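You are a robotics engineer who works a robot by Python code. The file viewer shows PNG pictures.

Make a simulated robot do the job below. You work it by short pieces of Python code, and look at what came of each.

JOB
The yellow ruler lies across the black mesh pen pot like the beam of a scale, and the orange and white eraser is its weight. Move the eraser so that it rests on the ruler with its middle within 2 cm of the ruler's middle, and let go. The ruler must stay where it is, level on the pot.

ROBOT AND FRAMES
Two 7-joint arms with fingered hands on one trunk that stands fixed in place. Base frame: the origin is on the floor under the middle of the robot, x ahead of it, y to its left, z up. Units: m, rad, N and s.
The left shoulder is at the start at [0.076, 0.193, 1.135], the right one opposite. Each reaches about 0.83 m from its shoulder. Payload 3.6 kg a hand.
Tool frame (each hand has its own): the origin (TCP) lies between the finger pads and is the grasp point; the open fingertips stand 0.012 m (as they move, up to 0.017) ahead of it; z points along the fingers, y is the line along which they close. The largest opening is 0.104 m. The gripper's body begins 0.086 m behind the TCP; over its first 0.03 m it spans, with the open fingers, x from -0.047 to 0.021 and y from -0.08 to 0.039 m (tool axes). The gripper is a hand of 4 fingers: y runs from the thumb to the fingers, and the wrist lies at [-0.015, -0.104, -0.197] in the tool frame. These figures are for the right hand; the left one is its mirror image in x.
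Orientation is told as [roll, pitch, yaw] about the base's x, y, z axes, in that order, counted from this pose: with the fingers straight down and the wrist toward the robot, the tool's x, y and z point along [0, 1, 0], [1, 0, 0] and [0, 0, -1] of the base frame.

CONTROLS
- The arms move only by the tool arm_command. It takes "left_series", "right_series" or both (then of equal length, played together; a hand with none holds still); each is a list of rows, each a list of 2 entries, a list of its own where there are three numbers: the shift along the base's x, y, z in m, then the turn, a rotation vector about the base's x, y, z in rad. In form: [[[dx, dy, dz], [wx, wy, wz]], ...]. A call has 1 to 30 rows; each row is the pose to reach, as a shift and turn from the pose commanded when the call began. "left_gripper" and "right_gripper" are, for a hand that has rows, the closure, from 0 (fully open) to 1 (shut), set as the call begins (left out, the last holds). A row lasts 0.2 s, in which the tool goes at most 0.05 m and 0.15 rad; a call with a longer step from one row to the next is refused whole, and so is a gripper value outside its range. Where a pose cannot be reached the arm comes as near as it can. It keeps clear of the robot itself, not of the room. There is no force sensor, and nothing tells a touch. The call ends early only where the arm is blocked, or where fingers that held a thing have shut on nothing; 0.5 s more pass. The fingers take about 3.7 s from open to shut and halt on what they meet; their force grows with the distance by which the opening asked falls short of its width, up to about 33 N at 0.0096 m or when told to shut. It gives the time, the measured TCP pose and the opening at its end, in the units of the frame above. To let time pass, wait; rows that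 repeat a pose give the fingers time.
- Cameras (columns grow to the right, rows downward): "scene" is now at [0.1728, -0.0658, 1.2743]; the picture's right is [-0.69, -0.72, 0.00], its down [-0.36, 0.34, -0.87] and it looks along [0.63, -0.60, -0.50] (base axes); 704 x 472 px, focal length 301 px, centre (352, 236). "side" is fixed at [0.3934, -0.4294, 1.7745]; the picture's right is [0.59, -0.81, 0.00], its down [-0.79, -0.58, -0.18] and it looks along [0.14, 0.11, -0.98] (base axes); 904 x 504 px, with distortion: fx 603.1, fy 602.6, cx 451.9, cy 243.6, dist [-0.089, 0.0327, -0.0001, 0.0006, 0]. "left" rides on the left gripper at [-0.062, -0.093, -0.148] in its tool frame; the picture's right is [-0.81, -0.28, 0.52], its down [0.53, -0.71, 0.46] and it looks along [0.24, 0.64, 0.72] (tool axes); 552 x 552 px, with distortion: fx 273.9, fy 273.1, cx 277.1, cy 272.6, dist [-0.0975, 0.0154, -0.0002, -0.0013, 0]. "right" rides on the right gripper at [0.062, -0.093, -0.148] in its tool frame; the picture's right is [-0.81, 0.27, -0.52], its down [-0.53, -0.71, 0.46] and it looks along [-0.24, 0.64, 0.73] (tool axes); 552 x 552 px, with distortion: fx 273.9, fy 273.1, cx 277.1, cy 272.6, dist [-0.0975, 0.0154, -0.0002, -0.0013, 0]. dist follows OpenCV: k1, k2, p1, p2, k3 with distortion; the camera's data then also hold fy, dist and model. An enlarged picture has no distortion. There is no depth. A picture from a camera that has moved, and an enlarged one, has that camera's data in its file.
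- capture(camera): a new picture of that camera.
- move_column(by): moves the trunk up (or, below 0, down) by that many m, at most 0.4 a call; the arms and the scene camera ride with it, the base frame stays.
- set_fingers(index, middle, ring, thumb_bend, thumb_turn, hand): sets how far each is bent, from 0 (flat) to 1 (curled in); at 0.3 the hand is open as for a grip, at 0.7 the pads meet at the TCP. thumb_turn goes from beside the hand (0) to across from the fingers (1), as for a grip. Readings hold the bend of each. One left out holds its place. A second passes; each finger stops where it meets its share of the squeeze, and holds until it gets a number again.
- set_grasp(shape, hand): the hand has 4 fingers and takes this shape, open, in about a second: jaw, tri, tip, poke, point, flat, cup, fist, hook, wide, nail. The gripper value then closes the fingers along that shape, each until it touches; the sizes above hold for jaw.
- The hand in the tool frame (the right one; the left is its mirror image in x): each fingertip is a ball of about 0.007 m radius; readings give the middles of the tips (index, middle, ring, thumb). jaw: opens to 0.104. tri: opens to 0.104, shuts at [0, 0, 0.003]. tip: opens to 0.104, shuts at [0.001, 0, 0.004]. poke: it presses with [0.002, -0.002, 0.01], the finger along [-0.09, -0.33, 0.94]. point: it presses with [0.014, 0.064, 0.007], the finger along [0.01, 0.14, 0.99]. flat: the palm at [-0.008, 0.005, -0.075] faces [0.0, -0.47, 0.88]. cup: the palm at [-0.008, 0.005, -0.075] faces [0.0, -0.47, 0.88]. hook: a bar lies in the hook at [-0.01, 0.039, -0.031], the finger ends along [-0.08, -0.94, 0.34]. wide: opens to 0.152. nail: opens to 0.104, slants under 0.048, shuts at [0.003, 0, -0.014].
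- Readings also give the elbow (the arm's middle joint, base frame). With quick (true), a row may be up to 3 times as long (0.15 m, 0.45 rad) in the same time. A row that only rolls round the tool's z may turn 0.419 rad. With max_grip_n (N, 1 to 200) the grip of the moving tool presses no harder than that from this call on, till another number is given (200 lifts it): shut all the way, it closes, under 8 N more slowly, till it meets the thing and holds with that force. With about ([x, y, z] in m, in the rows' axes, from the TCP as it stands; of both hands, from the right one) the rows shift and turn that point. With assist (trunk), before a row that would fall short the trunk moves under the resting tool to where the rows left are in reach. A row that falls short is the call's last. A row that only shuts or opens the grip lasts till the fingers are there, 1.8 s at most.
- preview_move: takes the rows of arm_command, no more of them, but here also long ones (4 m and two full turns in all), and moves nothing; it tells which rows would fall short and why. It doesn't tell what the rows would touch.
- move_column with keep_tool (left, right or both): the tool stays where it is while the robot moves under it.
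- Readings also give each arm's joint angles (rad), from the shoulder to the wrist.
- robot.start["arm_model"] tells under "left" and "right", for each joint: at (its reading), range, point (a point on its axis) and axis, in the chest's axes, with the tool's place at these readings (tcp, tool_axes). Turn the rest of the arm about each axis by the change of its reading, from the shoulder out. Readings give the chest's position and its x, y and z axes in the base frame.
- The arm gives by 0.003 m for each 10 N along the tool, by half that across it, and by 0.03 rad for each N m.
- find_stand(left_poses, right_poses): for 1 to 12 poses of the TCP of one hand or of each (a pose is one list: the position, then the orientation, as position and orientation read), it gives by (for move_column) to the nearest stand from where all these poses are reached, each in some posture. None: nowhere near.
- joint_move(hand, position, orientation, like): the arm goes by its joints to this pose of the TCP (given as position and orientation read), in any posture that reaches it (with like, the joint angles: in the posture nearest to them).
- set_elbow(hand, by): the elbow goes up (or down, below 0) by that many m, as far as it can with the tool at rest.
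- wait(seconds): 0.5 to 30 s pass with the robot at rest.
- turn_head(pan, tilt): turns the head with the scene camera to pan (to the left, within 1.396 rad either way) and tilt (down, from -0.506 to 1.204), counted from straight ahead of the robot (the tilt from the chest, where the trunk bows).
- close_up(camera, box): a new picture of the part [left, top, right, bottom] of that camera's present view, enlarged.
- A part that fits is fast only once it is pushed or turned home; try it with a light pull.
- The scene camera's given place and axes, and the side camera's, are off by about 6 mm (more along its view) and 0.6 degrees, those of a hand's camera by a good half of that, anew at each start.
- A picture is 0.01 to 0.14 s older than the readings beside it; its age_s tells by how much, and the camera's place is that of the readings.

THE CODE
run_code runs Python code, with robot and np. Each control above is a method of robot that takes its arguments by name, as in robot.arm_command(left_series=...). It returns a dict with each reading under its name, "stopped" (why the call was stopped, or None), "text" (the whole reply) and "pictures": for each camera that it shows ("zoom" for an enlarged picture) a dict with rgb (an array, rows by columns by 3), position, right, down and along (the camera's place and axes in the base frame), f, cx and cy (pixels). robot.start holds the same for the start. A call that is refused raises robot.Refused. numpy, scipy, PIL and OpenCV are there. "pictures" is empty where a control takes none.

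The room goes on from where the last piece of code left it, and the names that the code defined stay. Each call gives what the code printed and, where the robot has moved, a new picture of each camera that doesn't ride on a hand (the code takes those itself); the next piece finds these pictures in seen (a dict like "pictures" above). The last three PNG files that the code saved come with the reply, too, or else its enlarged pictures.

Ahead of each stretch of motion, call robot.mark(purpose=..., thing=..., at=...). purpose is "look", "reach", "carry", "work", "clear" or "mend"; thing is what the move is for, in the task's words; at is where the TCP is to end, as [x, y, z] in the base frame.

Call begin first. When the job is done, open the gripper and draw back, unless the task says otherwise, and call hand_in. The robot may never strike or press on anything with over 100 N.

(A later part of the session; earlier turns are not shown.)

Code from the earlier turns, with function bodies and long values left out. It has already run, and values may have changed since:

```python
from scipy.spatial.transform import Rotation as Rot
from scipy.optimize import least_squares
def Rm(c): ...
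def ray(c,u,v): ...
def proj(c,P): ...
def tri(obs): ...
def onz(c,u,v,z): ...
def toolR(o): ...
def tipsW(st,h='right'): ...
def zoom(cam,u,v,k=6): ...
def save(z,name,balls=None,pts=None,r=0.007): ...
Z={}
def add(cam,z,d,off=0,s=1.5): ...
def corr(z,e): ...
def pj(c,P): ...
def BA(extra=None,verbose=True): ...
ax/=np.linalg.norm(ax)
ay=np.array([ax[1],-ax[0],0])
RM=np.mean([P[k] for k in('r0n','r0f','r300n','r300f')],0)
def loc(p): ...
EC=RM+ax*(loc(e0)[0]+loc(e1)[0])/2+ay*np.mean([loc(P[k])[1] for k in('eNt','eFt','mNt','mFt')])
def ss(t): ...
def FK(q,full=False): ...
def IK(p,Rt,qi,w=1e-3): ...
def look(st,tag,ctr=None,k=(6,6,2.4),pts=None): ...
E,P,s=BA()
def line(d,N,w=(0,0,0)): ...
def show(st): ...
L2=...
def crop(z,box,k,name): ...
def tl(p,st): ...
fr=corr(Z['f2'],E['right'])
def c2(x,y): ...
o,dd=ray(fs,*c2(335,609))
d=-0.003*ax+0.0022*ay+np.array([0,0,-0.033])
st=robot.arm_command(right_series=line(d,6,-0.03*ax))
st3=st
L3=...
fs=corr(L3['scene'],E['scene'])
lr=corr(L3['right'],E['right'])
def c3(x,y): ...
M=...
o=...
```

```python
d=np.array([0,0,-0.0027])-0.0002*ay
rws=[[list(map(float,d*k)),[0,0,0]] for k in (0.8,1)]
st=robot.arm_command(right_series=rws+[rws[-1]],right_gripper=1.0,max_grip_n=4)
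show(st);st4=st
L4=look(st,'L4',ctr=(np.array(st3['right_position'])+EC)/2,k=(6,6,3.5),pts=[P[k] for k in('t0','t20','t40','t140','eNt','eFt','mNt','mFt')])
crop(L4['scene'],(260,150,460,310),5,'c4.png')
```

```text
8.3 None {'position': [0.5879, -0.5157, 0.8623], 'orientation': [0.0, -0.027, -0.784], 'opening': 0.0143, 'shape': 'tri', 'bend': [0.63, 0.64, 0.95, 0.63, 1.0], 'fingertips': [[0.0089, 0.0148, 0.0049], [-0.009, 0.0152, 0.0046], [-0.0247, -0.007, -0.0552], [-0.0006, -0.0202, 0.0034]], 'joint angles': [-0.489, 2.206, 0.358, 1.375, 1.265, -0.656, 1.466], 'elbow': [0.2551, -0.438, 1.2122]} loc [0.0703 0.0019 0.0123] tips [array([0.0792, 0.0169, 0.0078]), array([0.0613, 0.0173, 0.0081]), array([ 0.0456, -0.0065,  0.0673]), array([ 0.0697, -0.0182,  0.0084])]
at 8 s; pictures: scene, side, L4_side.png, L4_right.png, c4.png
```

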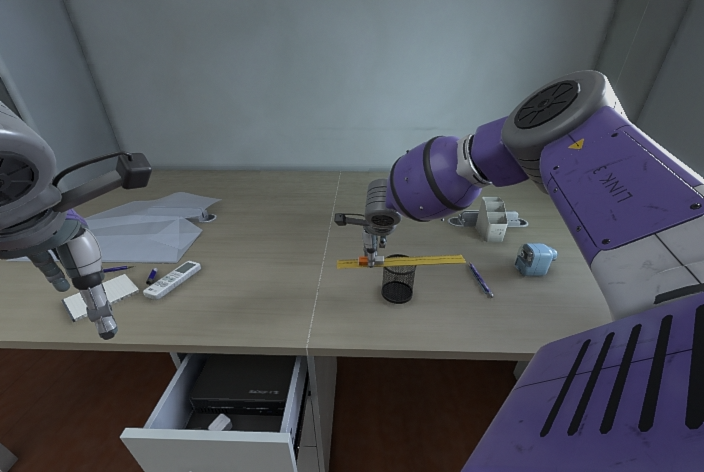

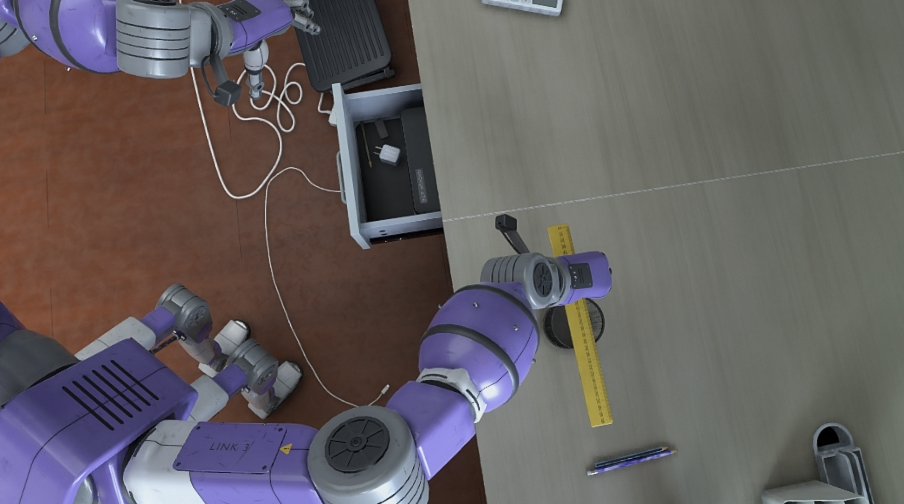

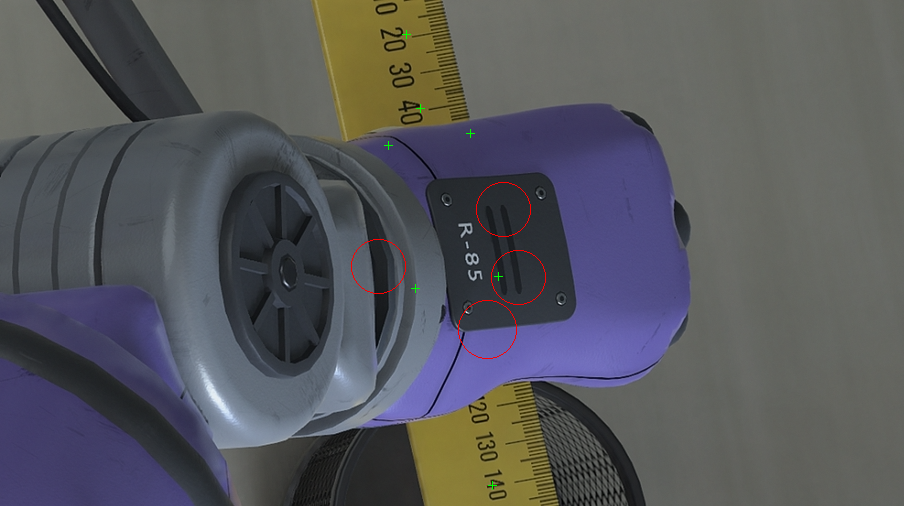

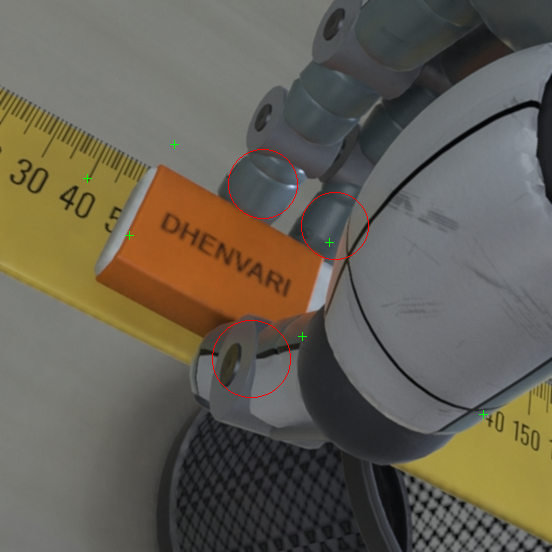

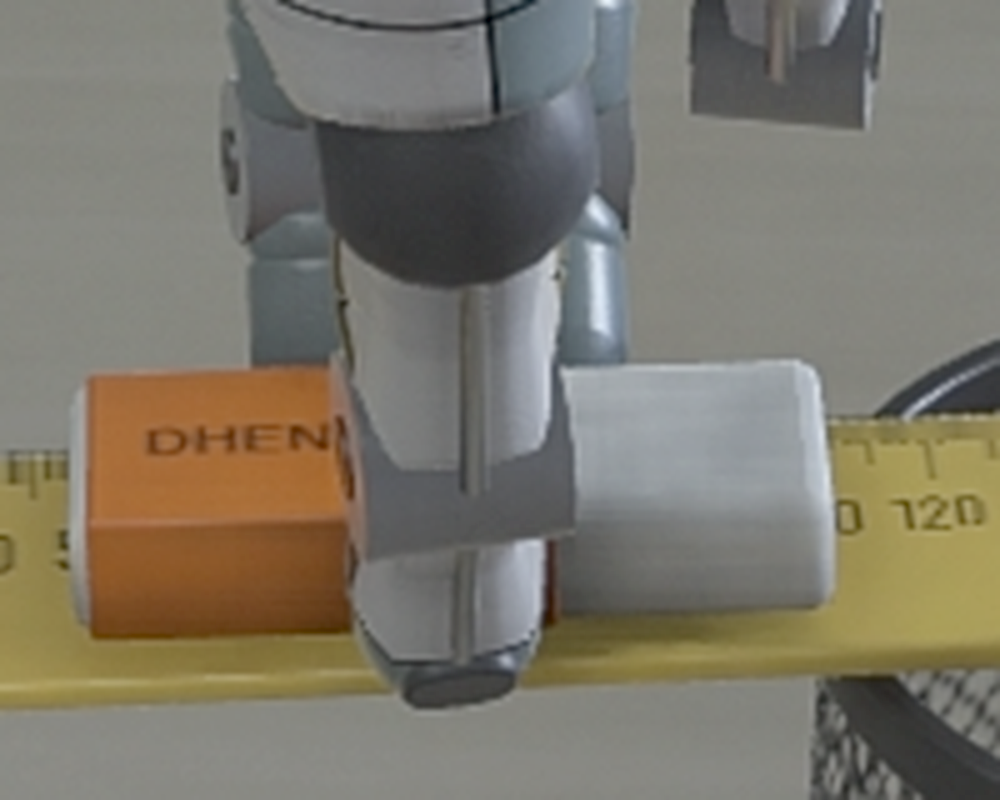

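```python
robot.mark(purpose='carry',thing='orange and white eraser',at=[float(RM[0]),float(RM[1]),0.8645])
rws=[[[0,0,z],[0,0,0]] for z in (0.0008,0.002,0.004,0.009,0.015,0.019)]
st=robot.arm_command(right_series=rws)
show(st);st5=st
L5=look(st,'L5',ctr=(np.array(st3['right_position'])+EC)/2,k=(6,6,3.5),pts=[P[k] for k in('t0','t20','t40','t140')])
crop(L5['scene'],(260,130,460,290),5,'c5.png')
Z['s5']=robot.close_up(camera='side',box=[480,210,680,440])['pictures']['zoom'];save(corr(Z['s5'],E['side']),'s5.png',pts=[P[k] for k in('r0n','r0f','r300n','r300f')])
```

```text
9.9 None {'position': [0.5873, -0.5169, 0.8803], 'orientation': [0.0, -0.027, -0.784], 'opening': 0.0144, 'shape': 'tri', 'bend': [0.64, 0.64, 1.0, 0.63, 1.0], 'fingertips': [[0.0083, 0.014, 0.0042], [-0.0092, 0.0137, 0.0044], [-0.0256, -0.0056, -0.0625], [0.0004, -0.0187, 0.0048]], 'joint angles': [-0.435, 2.19, 0.351, 1.393, 1.288, -0.688, 1.422], 'elbow': [0.2476, -0.4417, 1.2185]} loc [0.069  0.0024 0.0303] tips [array([0.0773, 0.0165, 0.0265]), array([0.0598, 0.0162, 0.0263]), array([ 0.0434, -0.0049,  0.0926]), array([ 0.0694, -0.0162,  0.025 ])]
at 10 s; pictures: scene, side, L5_right.png, c5.png, s5.png
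```

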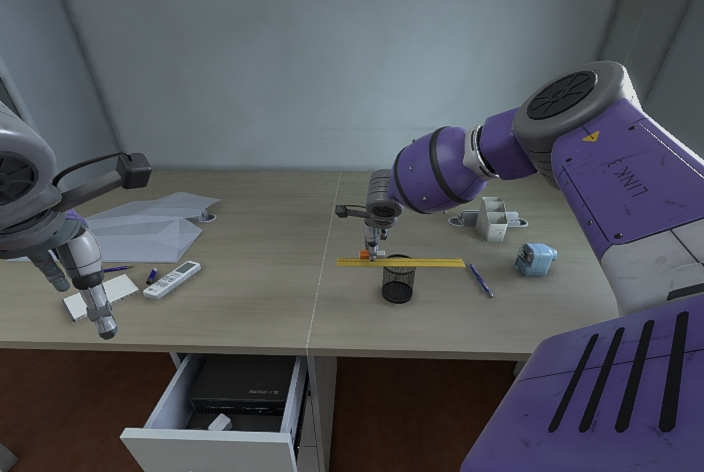

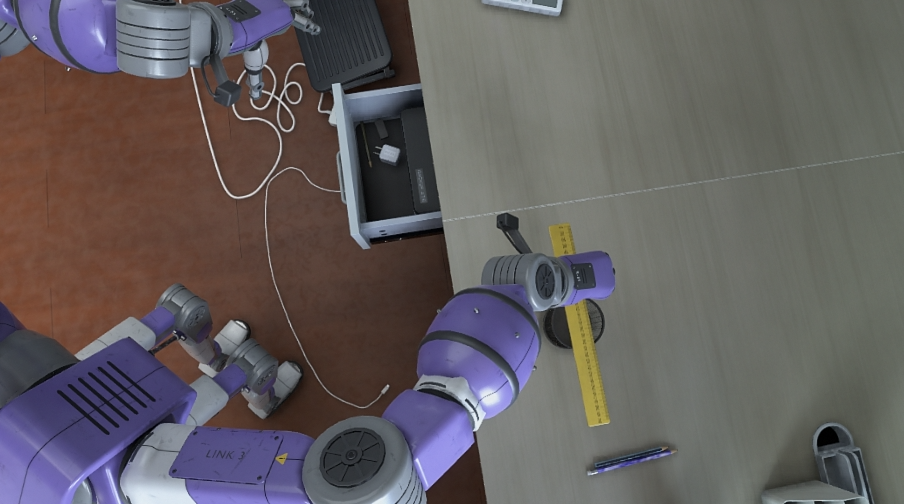

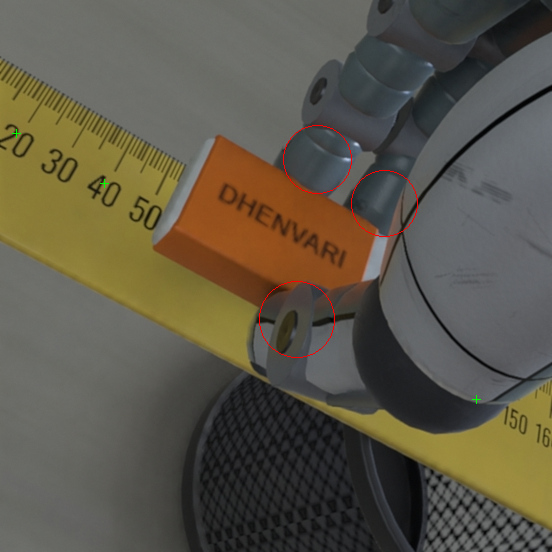

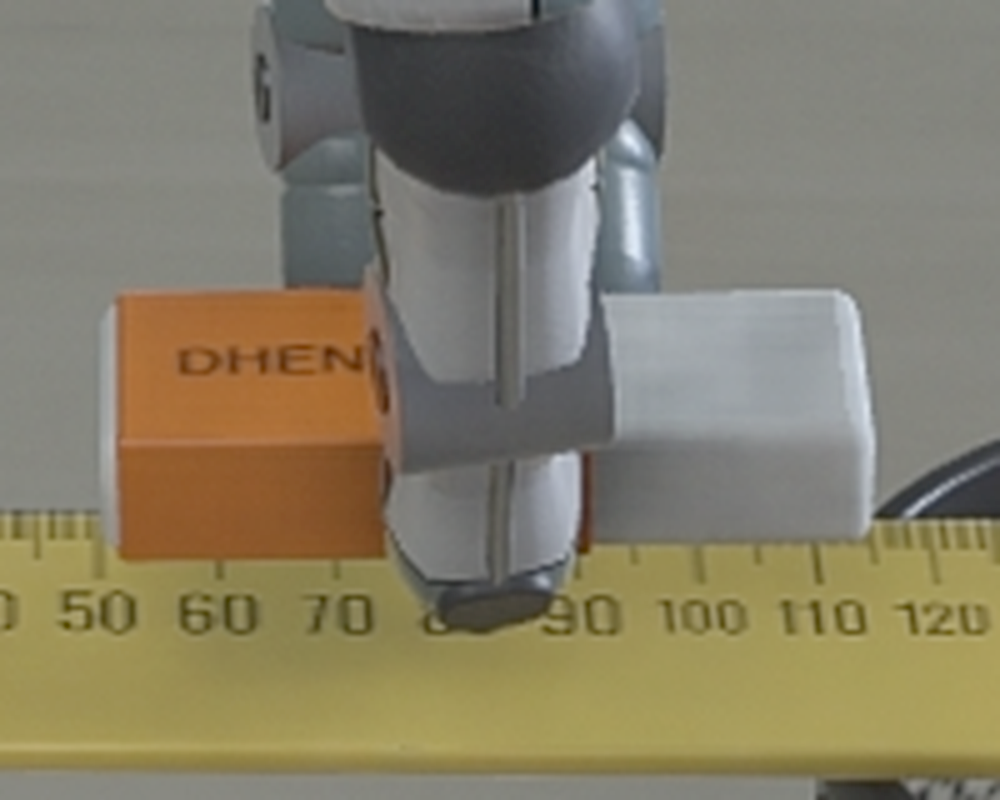

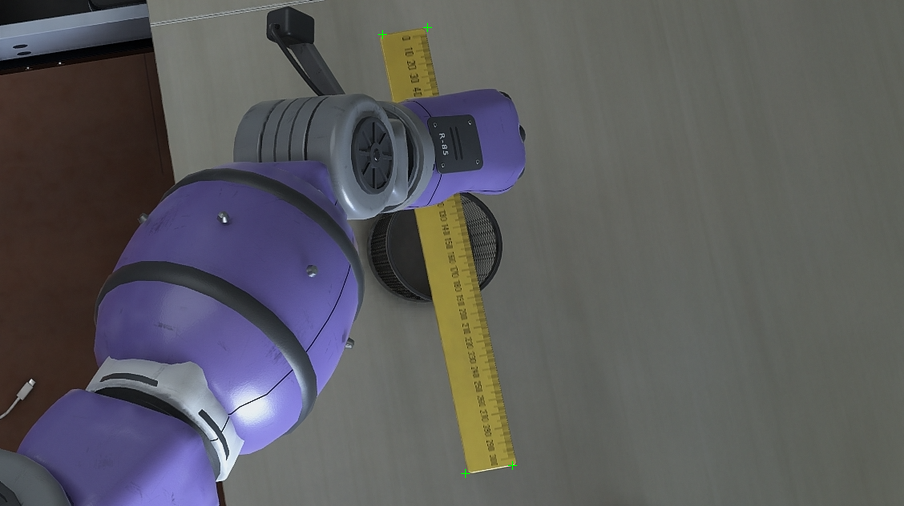

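```python
fs=corr(L5['scene'],E['scene']);lr=corr(L5['right'],E['right'])
def c5(x,y): return (260+(x+.5)/5-.5,130+(y+.5)/5-.5)
M={'thumb disc':[(lr,287,332),(fs,*c5(377,372))],'idx disc':[(lr,318,90),(fs,*c5(262,90))],
'eNt':[(lr,176,226),(fs,*c5(118,442))],'eFt':[(lr,218,134),(fs,*c5(119,294))],'eNb':[(lr,153,248),(fs,*c5(121,561))],'D':[(lr,229,196),(fs,*c5(198,362))],'t50':[(lr,144,215),(fs,*c5(98,612))]}
for n,o in M.items():
    p,e=tri(o);print(n,'tool',tl(p,st),'loc',loc(p),round(e[0],5))
# fit eraser pose (box model from the earlier pictures)
def fitbox(obs):
    def W(x,m):
        return RM+np.array([ax,ay,[0,0,1]]).T@x[:3]+Rot.from_rotvec(x[3]*ax+x[4]*ay+[0,0,x[5]]).apply(m[0]*ax+m[1]*ay+[0,0,m[2]])
    s=least_squares(lambda x:np.concatenate([(pj(c,W(x,m))-uv)*w for c,m,uv,w in obs]),[.07,0,.01,0,0,0]);return s.x,np.abs(s.fun).max()
w2=0.0108;hh=0.0116;x0=0.0293;x1=-0.0083
print(fitbox([(lr,(x0,-w2,hh),(176,226),1),(lr,(x0,w2,hh),(218,134),1),(lr,(x0,-w2,0),(153,248),1),(lr,(x1,w2,hh),(377,227),1),
 (fs,(x0,-w2,hh),c5(118,442),2),(fs,(x0,w2,hh),c5(119,294),2),(fs,(x0,-w2,0),c5(121,561),2),(fs,(x1,-w2,0),c5(592,552),2),(fs,(-0.0295,-0.0098,0.0004),c5(860,538),2)]))
fs3=corr(L3['scene'],E['scene']);lr3=corr(L3['right'],E['right'])
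print(fitbox([(lr3,(x0,-w2,hh),(133,239),1),(lr3,(x0,w2,hh),(176,149),1),(lr3,(x0,-w2,0),(108,259),1),(lr3,(x1,w2,hh),(330,246),1),
 (fs3,(x0,-w2,hh),c3(94,480),2),(fs3,(x0,w2,hh),c3(98,327),2),(fs3,(x0,-w2,0),c3(96,592),2),(fs3,(-0.0295,-0.0098,0.0004),c3(825,594),2)]))
```

```text
thumb disc tool [ 0.009  -0.0306 -0.0136] loc [ 0.0779 -0.0286  0.043 ] 0.00046
idx disc tool [ 0.0173  0.0208 -0.006 ] loc [0.0864 0.023  0.0369] 0.00039
eNt tool [ 0.0289 -0.0147  0.0049] loc [ 0.0979 -0.0122  0.025 ] 0.00037
eFt tool [0.0291 0.0074 0.0057] loc [0.0981 0.0099 0.0248] 0.0002
eNb tool [ 0.0286 -0.015   0.0165] loc [ 0.0976 -0.0122  0.0134] 0.00029
D tool [ 0.0225 -0.0042  0.0041] loc [ 0.0915 -0.0018  0.026 ] 0.0004
t50 tool [ 0.0305 -0.0027  0.0307] loc [ 0.0995  0.0004 -0.0005] 0.00012
(array([ 0.0682, -0.0011,  0.0146, -0.014 , -0.0381,  0.0038]), np.float64(2.1187178425998354))
(array([ 0.0704,  0.0001, -0.0008, -0.0041, -0.0078, -0.0078]), np.float64(3.4583904994128716))
at 10 s; pictures: none, as the robot has not moved
```

```python
dh=-0.068*ax+0.002*ay;w=0.03*ay+0.008*ax
robot.mark(purpose='carry',thing='orange and white eraser',at=(np.array(st['right_position'])+dh+[0,0,-0.0153]).tolist())
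N=11;rws=[]
for i in range(1,N+1):
    a=ss(min(1,i/7));b=ss(max(0,(i-4)/7))
    rws.append([list(map(float,dh*a+np.array([0,0,-0.0153])*b)),list(map(float,w*a))])
pv=robot.preview_move(right_series=rws)['text'];print(pv)
assert 'every row' in pv
st=robot.arm_command(right_series=rws)
show(st);st6=st
L6=look(st,'L6',ctr=RM+[0,0,0.008],k=(6,6,3.5),pts=[P[k] for k in('t0','t20','t40')])
crop(L6['scene'],(255,150,455,310),5,'c6.png')
```

```text
every row is in reach
right fingertips at the last pose, as now bent (base frame): [[0.557, -0.569, 0.862], [0.544, -0.582, 0.861], [0.517, -0.58, 0.927], [0.527, -0.552, 0.861]]
12.4 None {'position': [0.5408, -0.5644, 0.8637], 'orientation': [0.024, -0.025, -0.786], 'opening': 0.0144, 'shape': 'tri', 'bend': [0.64, 0.64, 1.0, 0.63, 1.0], 'fingertips': [[0.0083, 0.014, 0.0042], [-0.0092, 0.0137, 0.0044], [-0.0256, -0.0056, -0.0625], [0.0004, -0.0187, 0.0048]], 'joint angles': [-0.33, 2.005, 0.271, 1.435, 1.21, -0.632, 1.34], 'elbow': [0.1987, -0.4721, 1.2021]} loc [0.0026 0.0031 0.0137] tips [array([0.0109, 0.0172, 0.0101]), array([-0.0065,  0.0169,  0.0094]), array([-0.0245, -0.0041,  0.0754]), array([ 0.0031, -0.0155,  0.0084])]
at 12 s; pictures: scene, side, L6_side.png, L6_right.png, c6.png
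```

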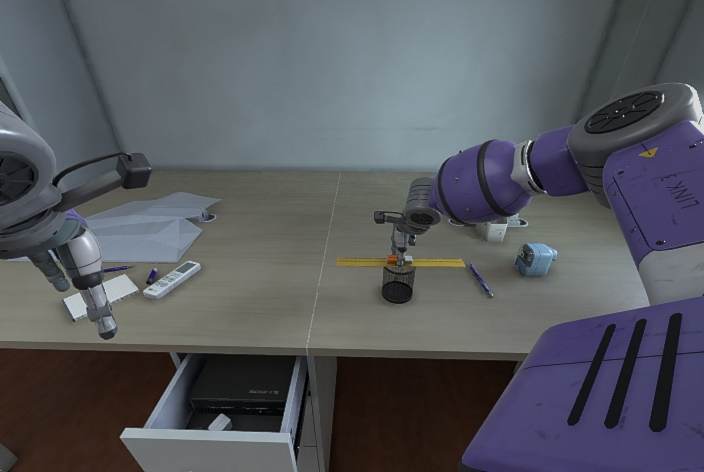

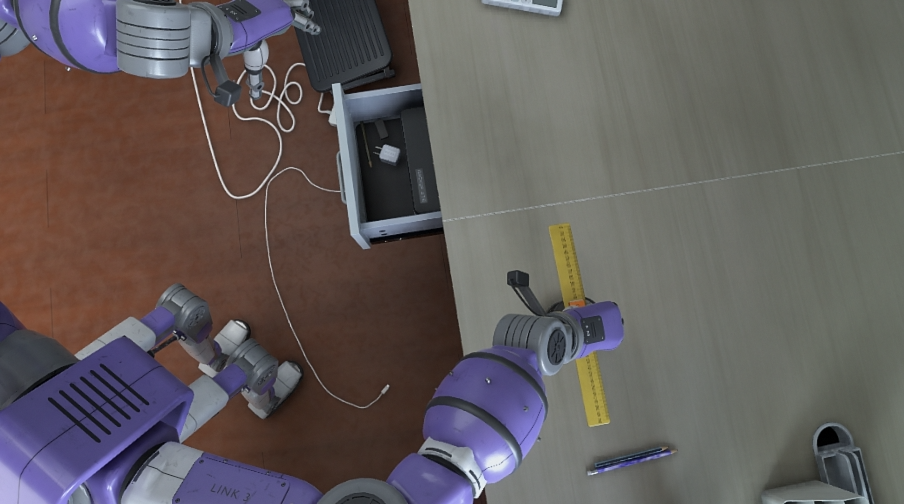

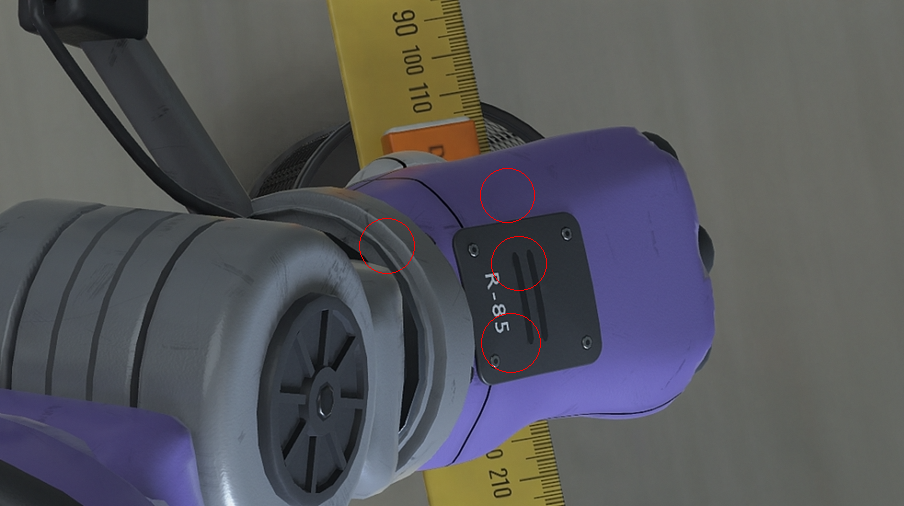

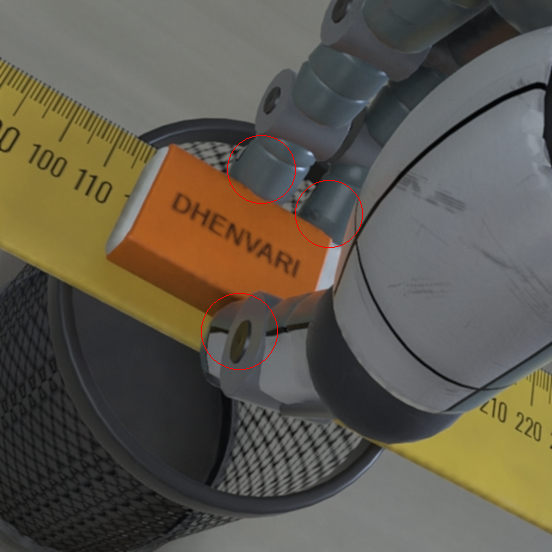

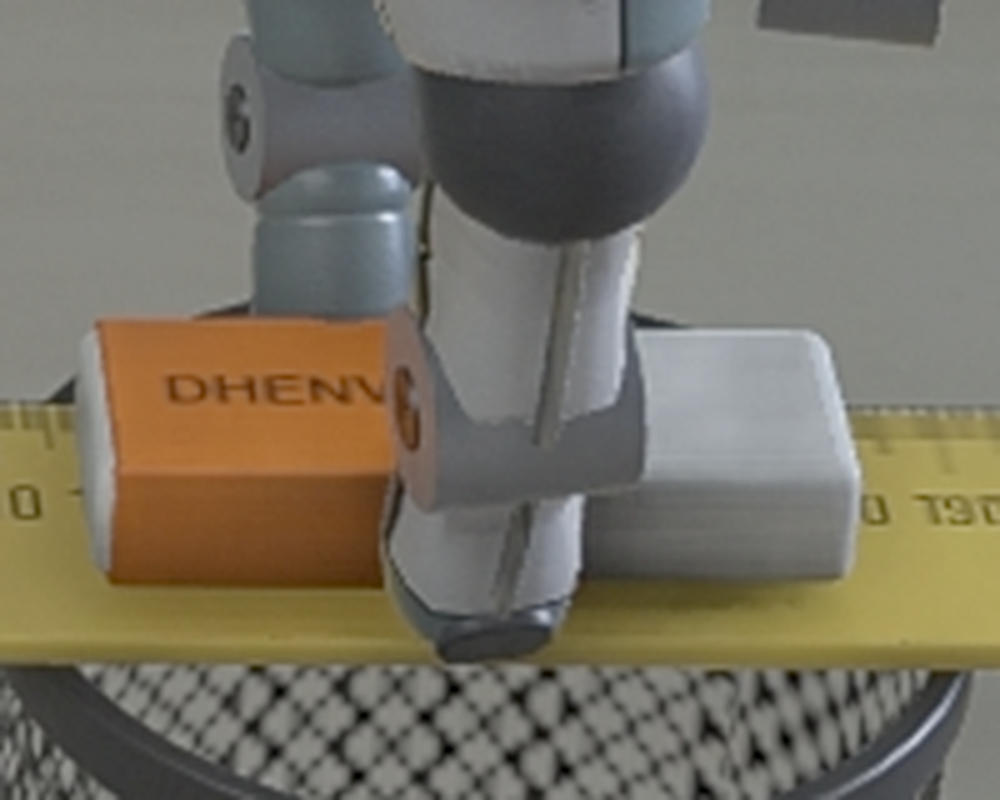

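```python
fs=corr(L6['scene'],E['scene']);lr=corr(L6['right'],E['right']);sd=corr(L6['side'],E['side'])
def c6(x,y): return (255+(x+.5)/5-.5,150+(y+.5)/5-.5)
M={'eNt':[(lr,129,236),(fs,*c6(116,470)),(sd,392,133)],'eFt':[(lr,171,144),(fs,*c6(97,320)),(sd,473,120)],'eNb':[(lr,106,258),(fs,*c6(109,583)),(sd,383,139)]}
for n,o in M.items():
    p,e=tri(o);print(n,loc(p),np.round(e,4),loc(tri(o[1:])[0]))
print('t110',loc(onz(lr,93,186,0.849)),loc(onz(sd,420,98,0.849)))
print('0 of 110',loc(onz(fs,*c6(23,502),0.849)))
```

```text
eNt [ 0.0308 -0.01    0.0106] [0.0013 0.0007 0.0008] [ 0.0313 -0.0093  0.0102]
eFt [0.031  0.0114 0.0109] [0.0011 0.0005 0.0006] [0.0314 0.0119 0.0108]
eNb [ 0.0305 -0.0102 -0.0006] [0.0011 0.0008 0.0006] [ 0.0309 -0.0095 -0.0009]
t110 [ 0.0382  0.001  -0.001 ] [ 0.0396  0.002  -0.001 ]
0 of 110 [ 0.0375  0.0022 -0.001 ]
at 12 s; pictures: none, as the robot has not moved
```

```python
back=-0.09*ay+np.array([0,0,0.11])
robot.mark(purpose='clear',thing='orange and white eraser',at=(np.array(st['right_position'])+back).tolist())
N=10;rws=[]
for i in range(1,N+1):
    rws.append([list(map(float,-0.09*ay*ss(max(0,(i-3)/7))+np.array([0,0,0.11])*ss(i/N))),[0,0,0]])
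pv=robot.preview_move(right_series=rws)['text'];print(pv)
assert 'every row' in pv
st=robot.arm_command(right_series=[[[0,0,0],[0,0,0]]],right_gripper=0.58)
show(st)
assert st['right_opening']>0.036
st=robot.arm_command(right_series=rws,right_gripper=0.0)
show(st)
Z['s7']=robot.close_up(camera='side',box=[480,210,680,440])['pictures']['zoom'];save(corr(Z['s7'],E['side']),'s7.png',pts=[P[k] for k in('r0n','r0f','r300n','r300f')])
Z['c7']=robot.close_up(camera='scene',box=[325,225,475,325])['pictures']['zoom'];save(corr(Z['c7'],E['scene']),'c7.png',pts=[P[k] for k in('r0n','r0f','r300n','r300f')])
```

```text
every row is in reach
right fingertips at the last pose, as now bent (base frame): [[0.493, -0.505, 0.972], [0.481, -0.518, 0.971], [0.453, -0.516, 1.037], [0.464, -0.488, 0.971]]
13.9 None {'position': [0.5407, -0.5646, 0.8639], 'orientation': [0.027, -0.026, -0.787], 'opening': 0.0441, 'shape': 'tri', 'bend': [0.53, 0.53, 0.95, 0.52, 1.0], 'fingertips': [[0.009, 0.0287, 0.0038], [-0.0091, 0.0291, 0.0037], [-0.0252, -0.0071, -0.0557], [-0.0001, -0.0301, 0.0035]], 'joint angles': [-0.33, 2.004, 0.271, 1.435, 1.208, -0.632, 1.34], 'elbow': [0.1985, -0.4695, 1.2032]} loc [0.0023 0.0032 0.0139] tips [array([0.0114, 0.032 , 0.0111]), array([-0.0067,  0.0323,  0.0107]), array([-0.0243, -0.0054,  0.0687]), array([ 0.0024, -0.0268,  0.0096])]
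16.3 None {'position': [0.4778, -0.5011, 0.9763], 'orientation': [0.029, -0.023, -0.785], 'opening': 0.0982, 'shape': 'tri', 'bend': [0.3, 0.3, 0.95, 0.34, 0.97], 'fingertips': [[0.0092, 0.0589, 0.0026], [-0.0094, 0.0592, 0.0037], [-0.0252, -0.0071, -0.0557], [-0.0002, -0.0597, 0.0008]], 'joint angles': [0.545, 1.829, -0.099, 1.899, 1.154, -1.121, 1.292], 'elbow': [0.105, -0.496, 1.2105]} loc [ 0.0027 -0.0862  0.1263] tips [array([ 0.012 , -0.0273,  0.1253]), array([-0.0065, -0.0269,  0.1237]), array([-0.0241, -0.0946,  0.1811]), array([ 0.0025, -0.1459,  0.1241])]
at 16 s; pictures: scene, side, s7.png, c7.png
```

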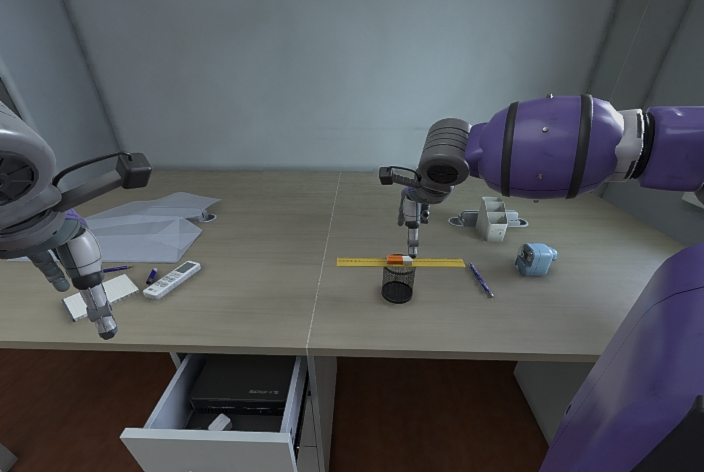

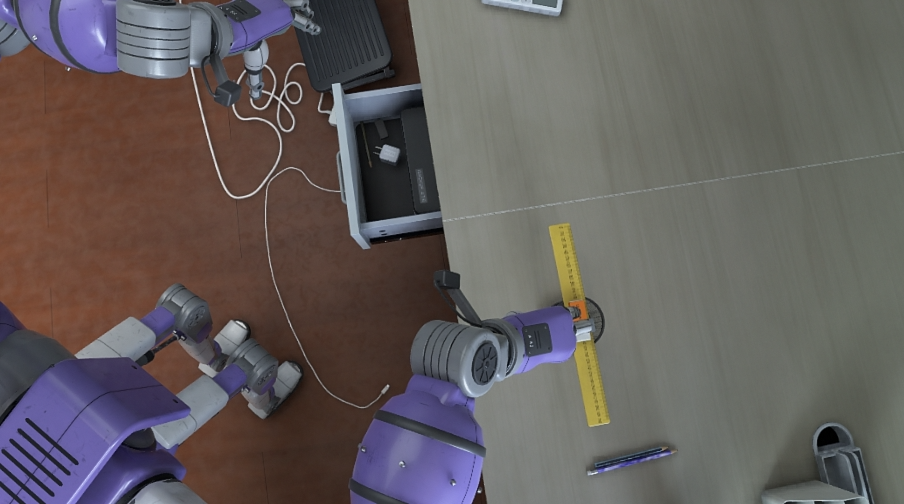

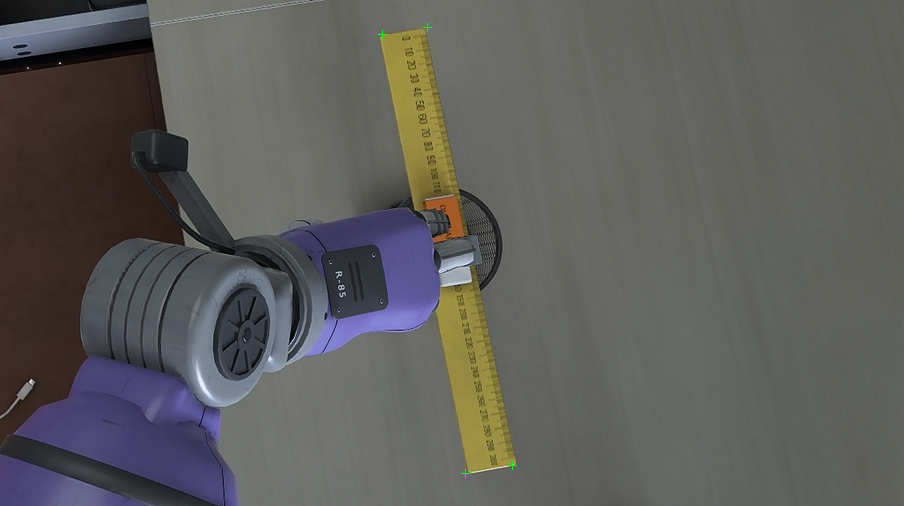

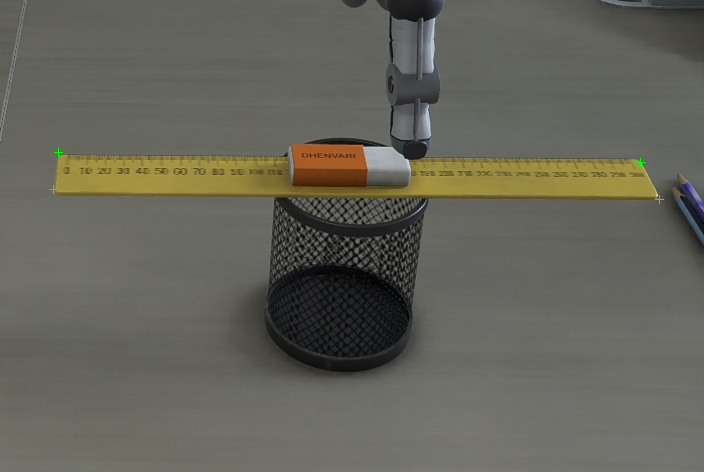

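Request:
hand_in()

```text
Handed in.
```

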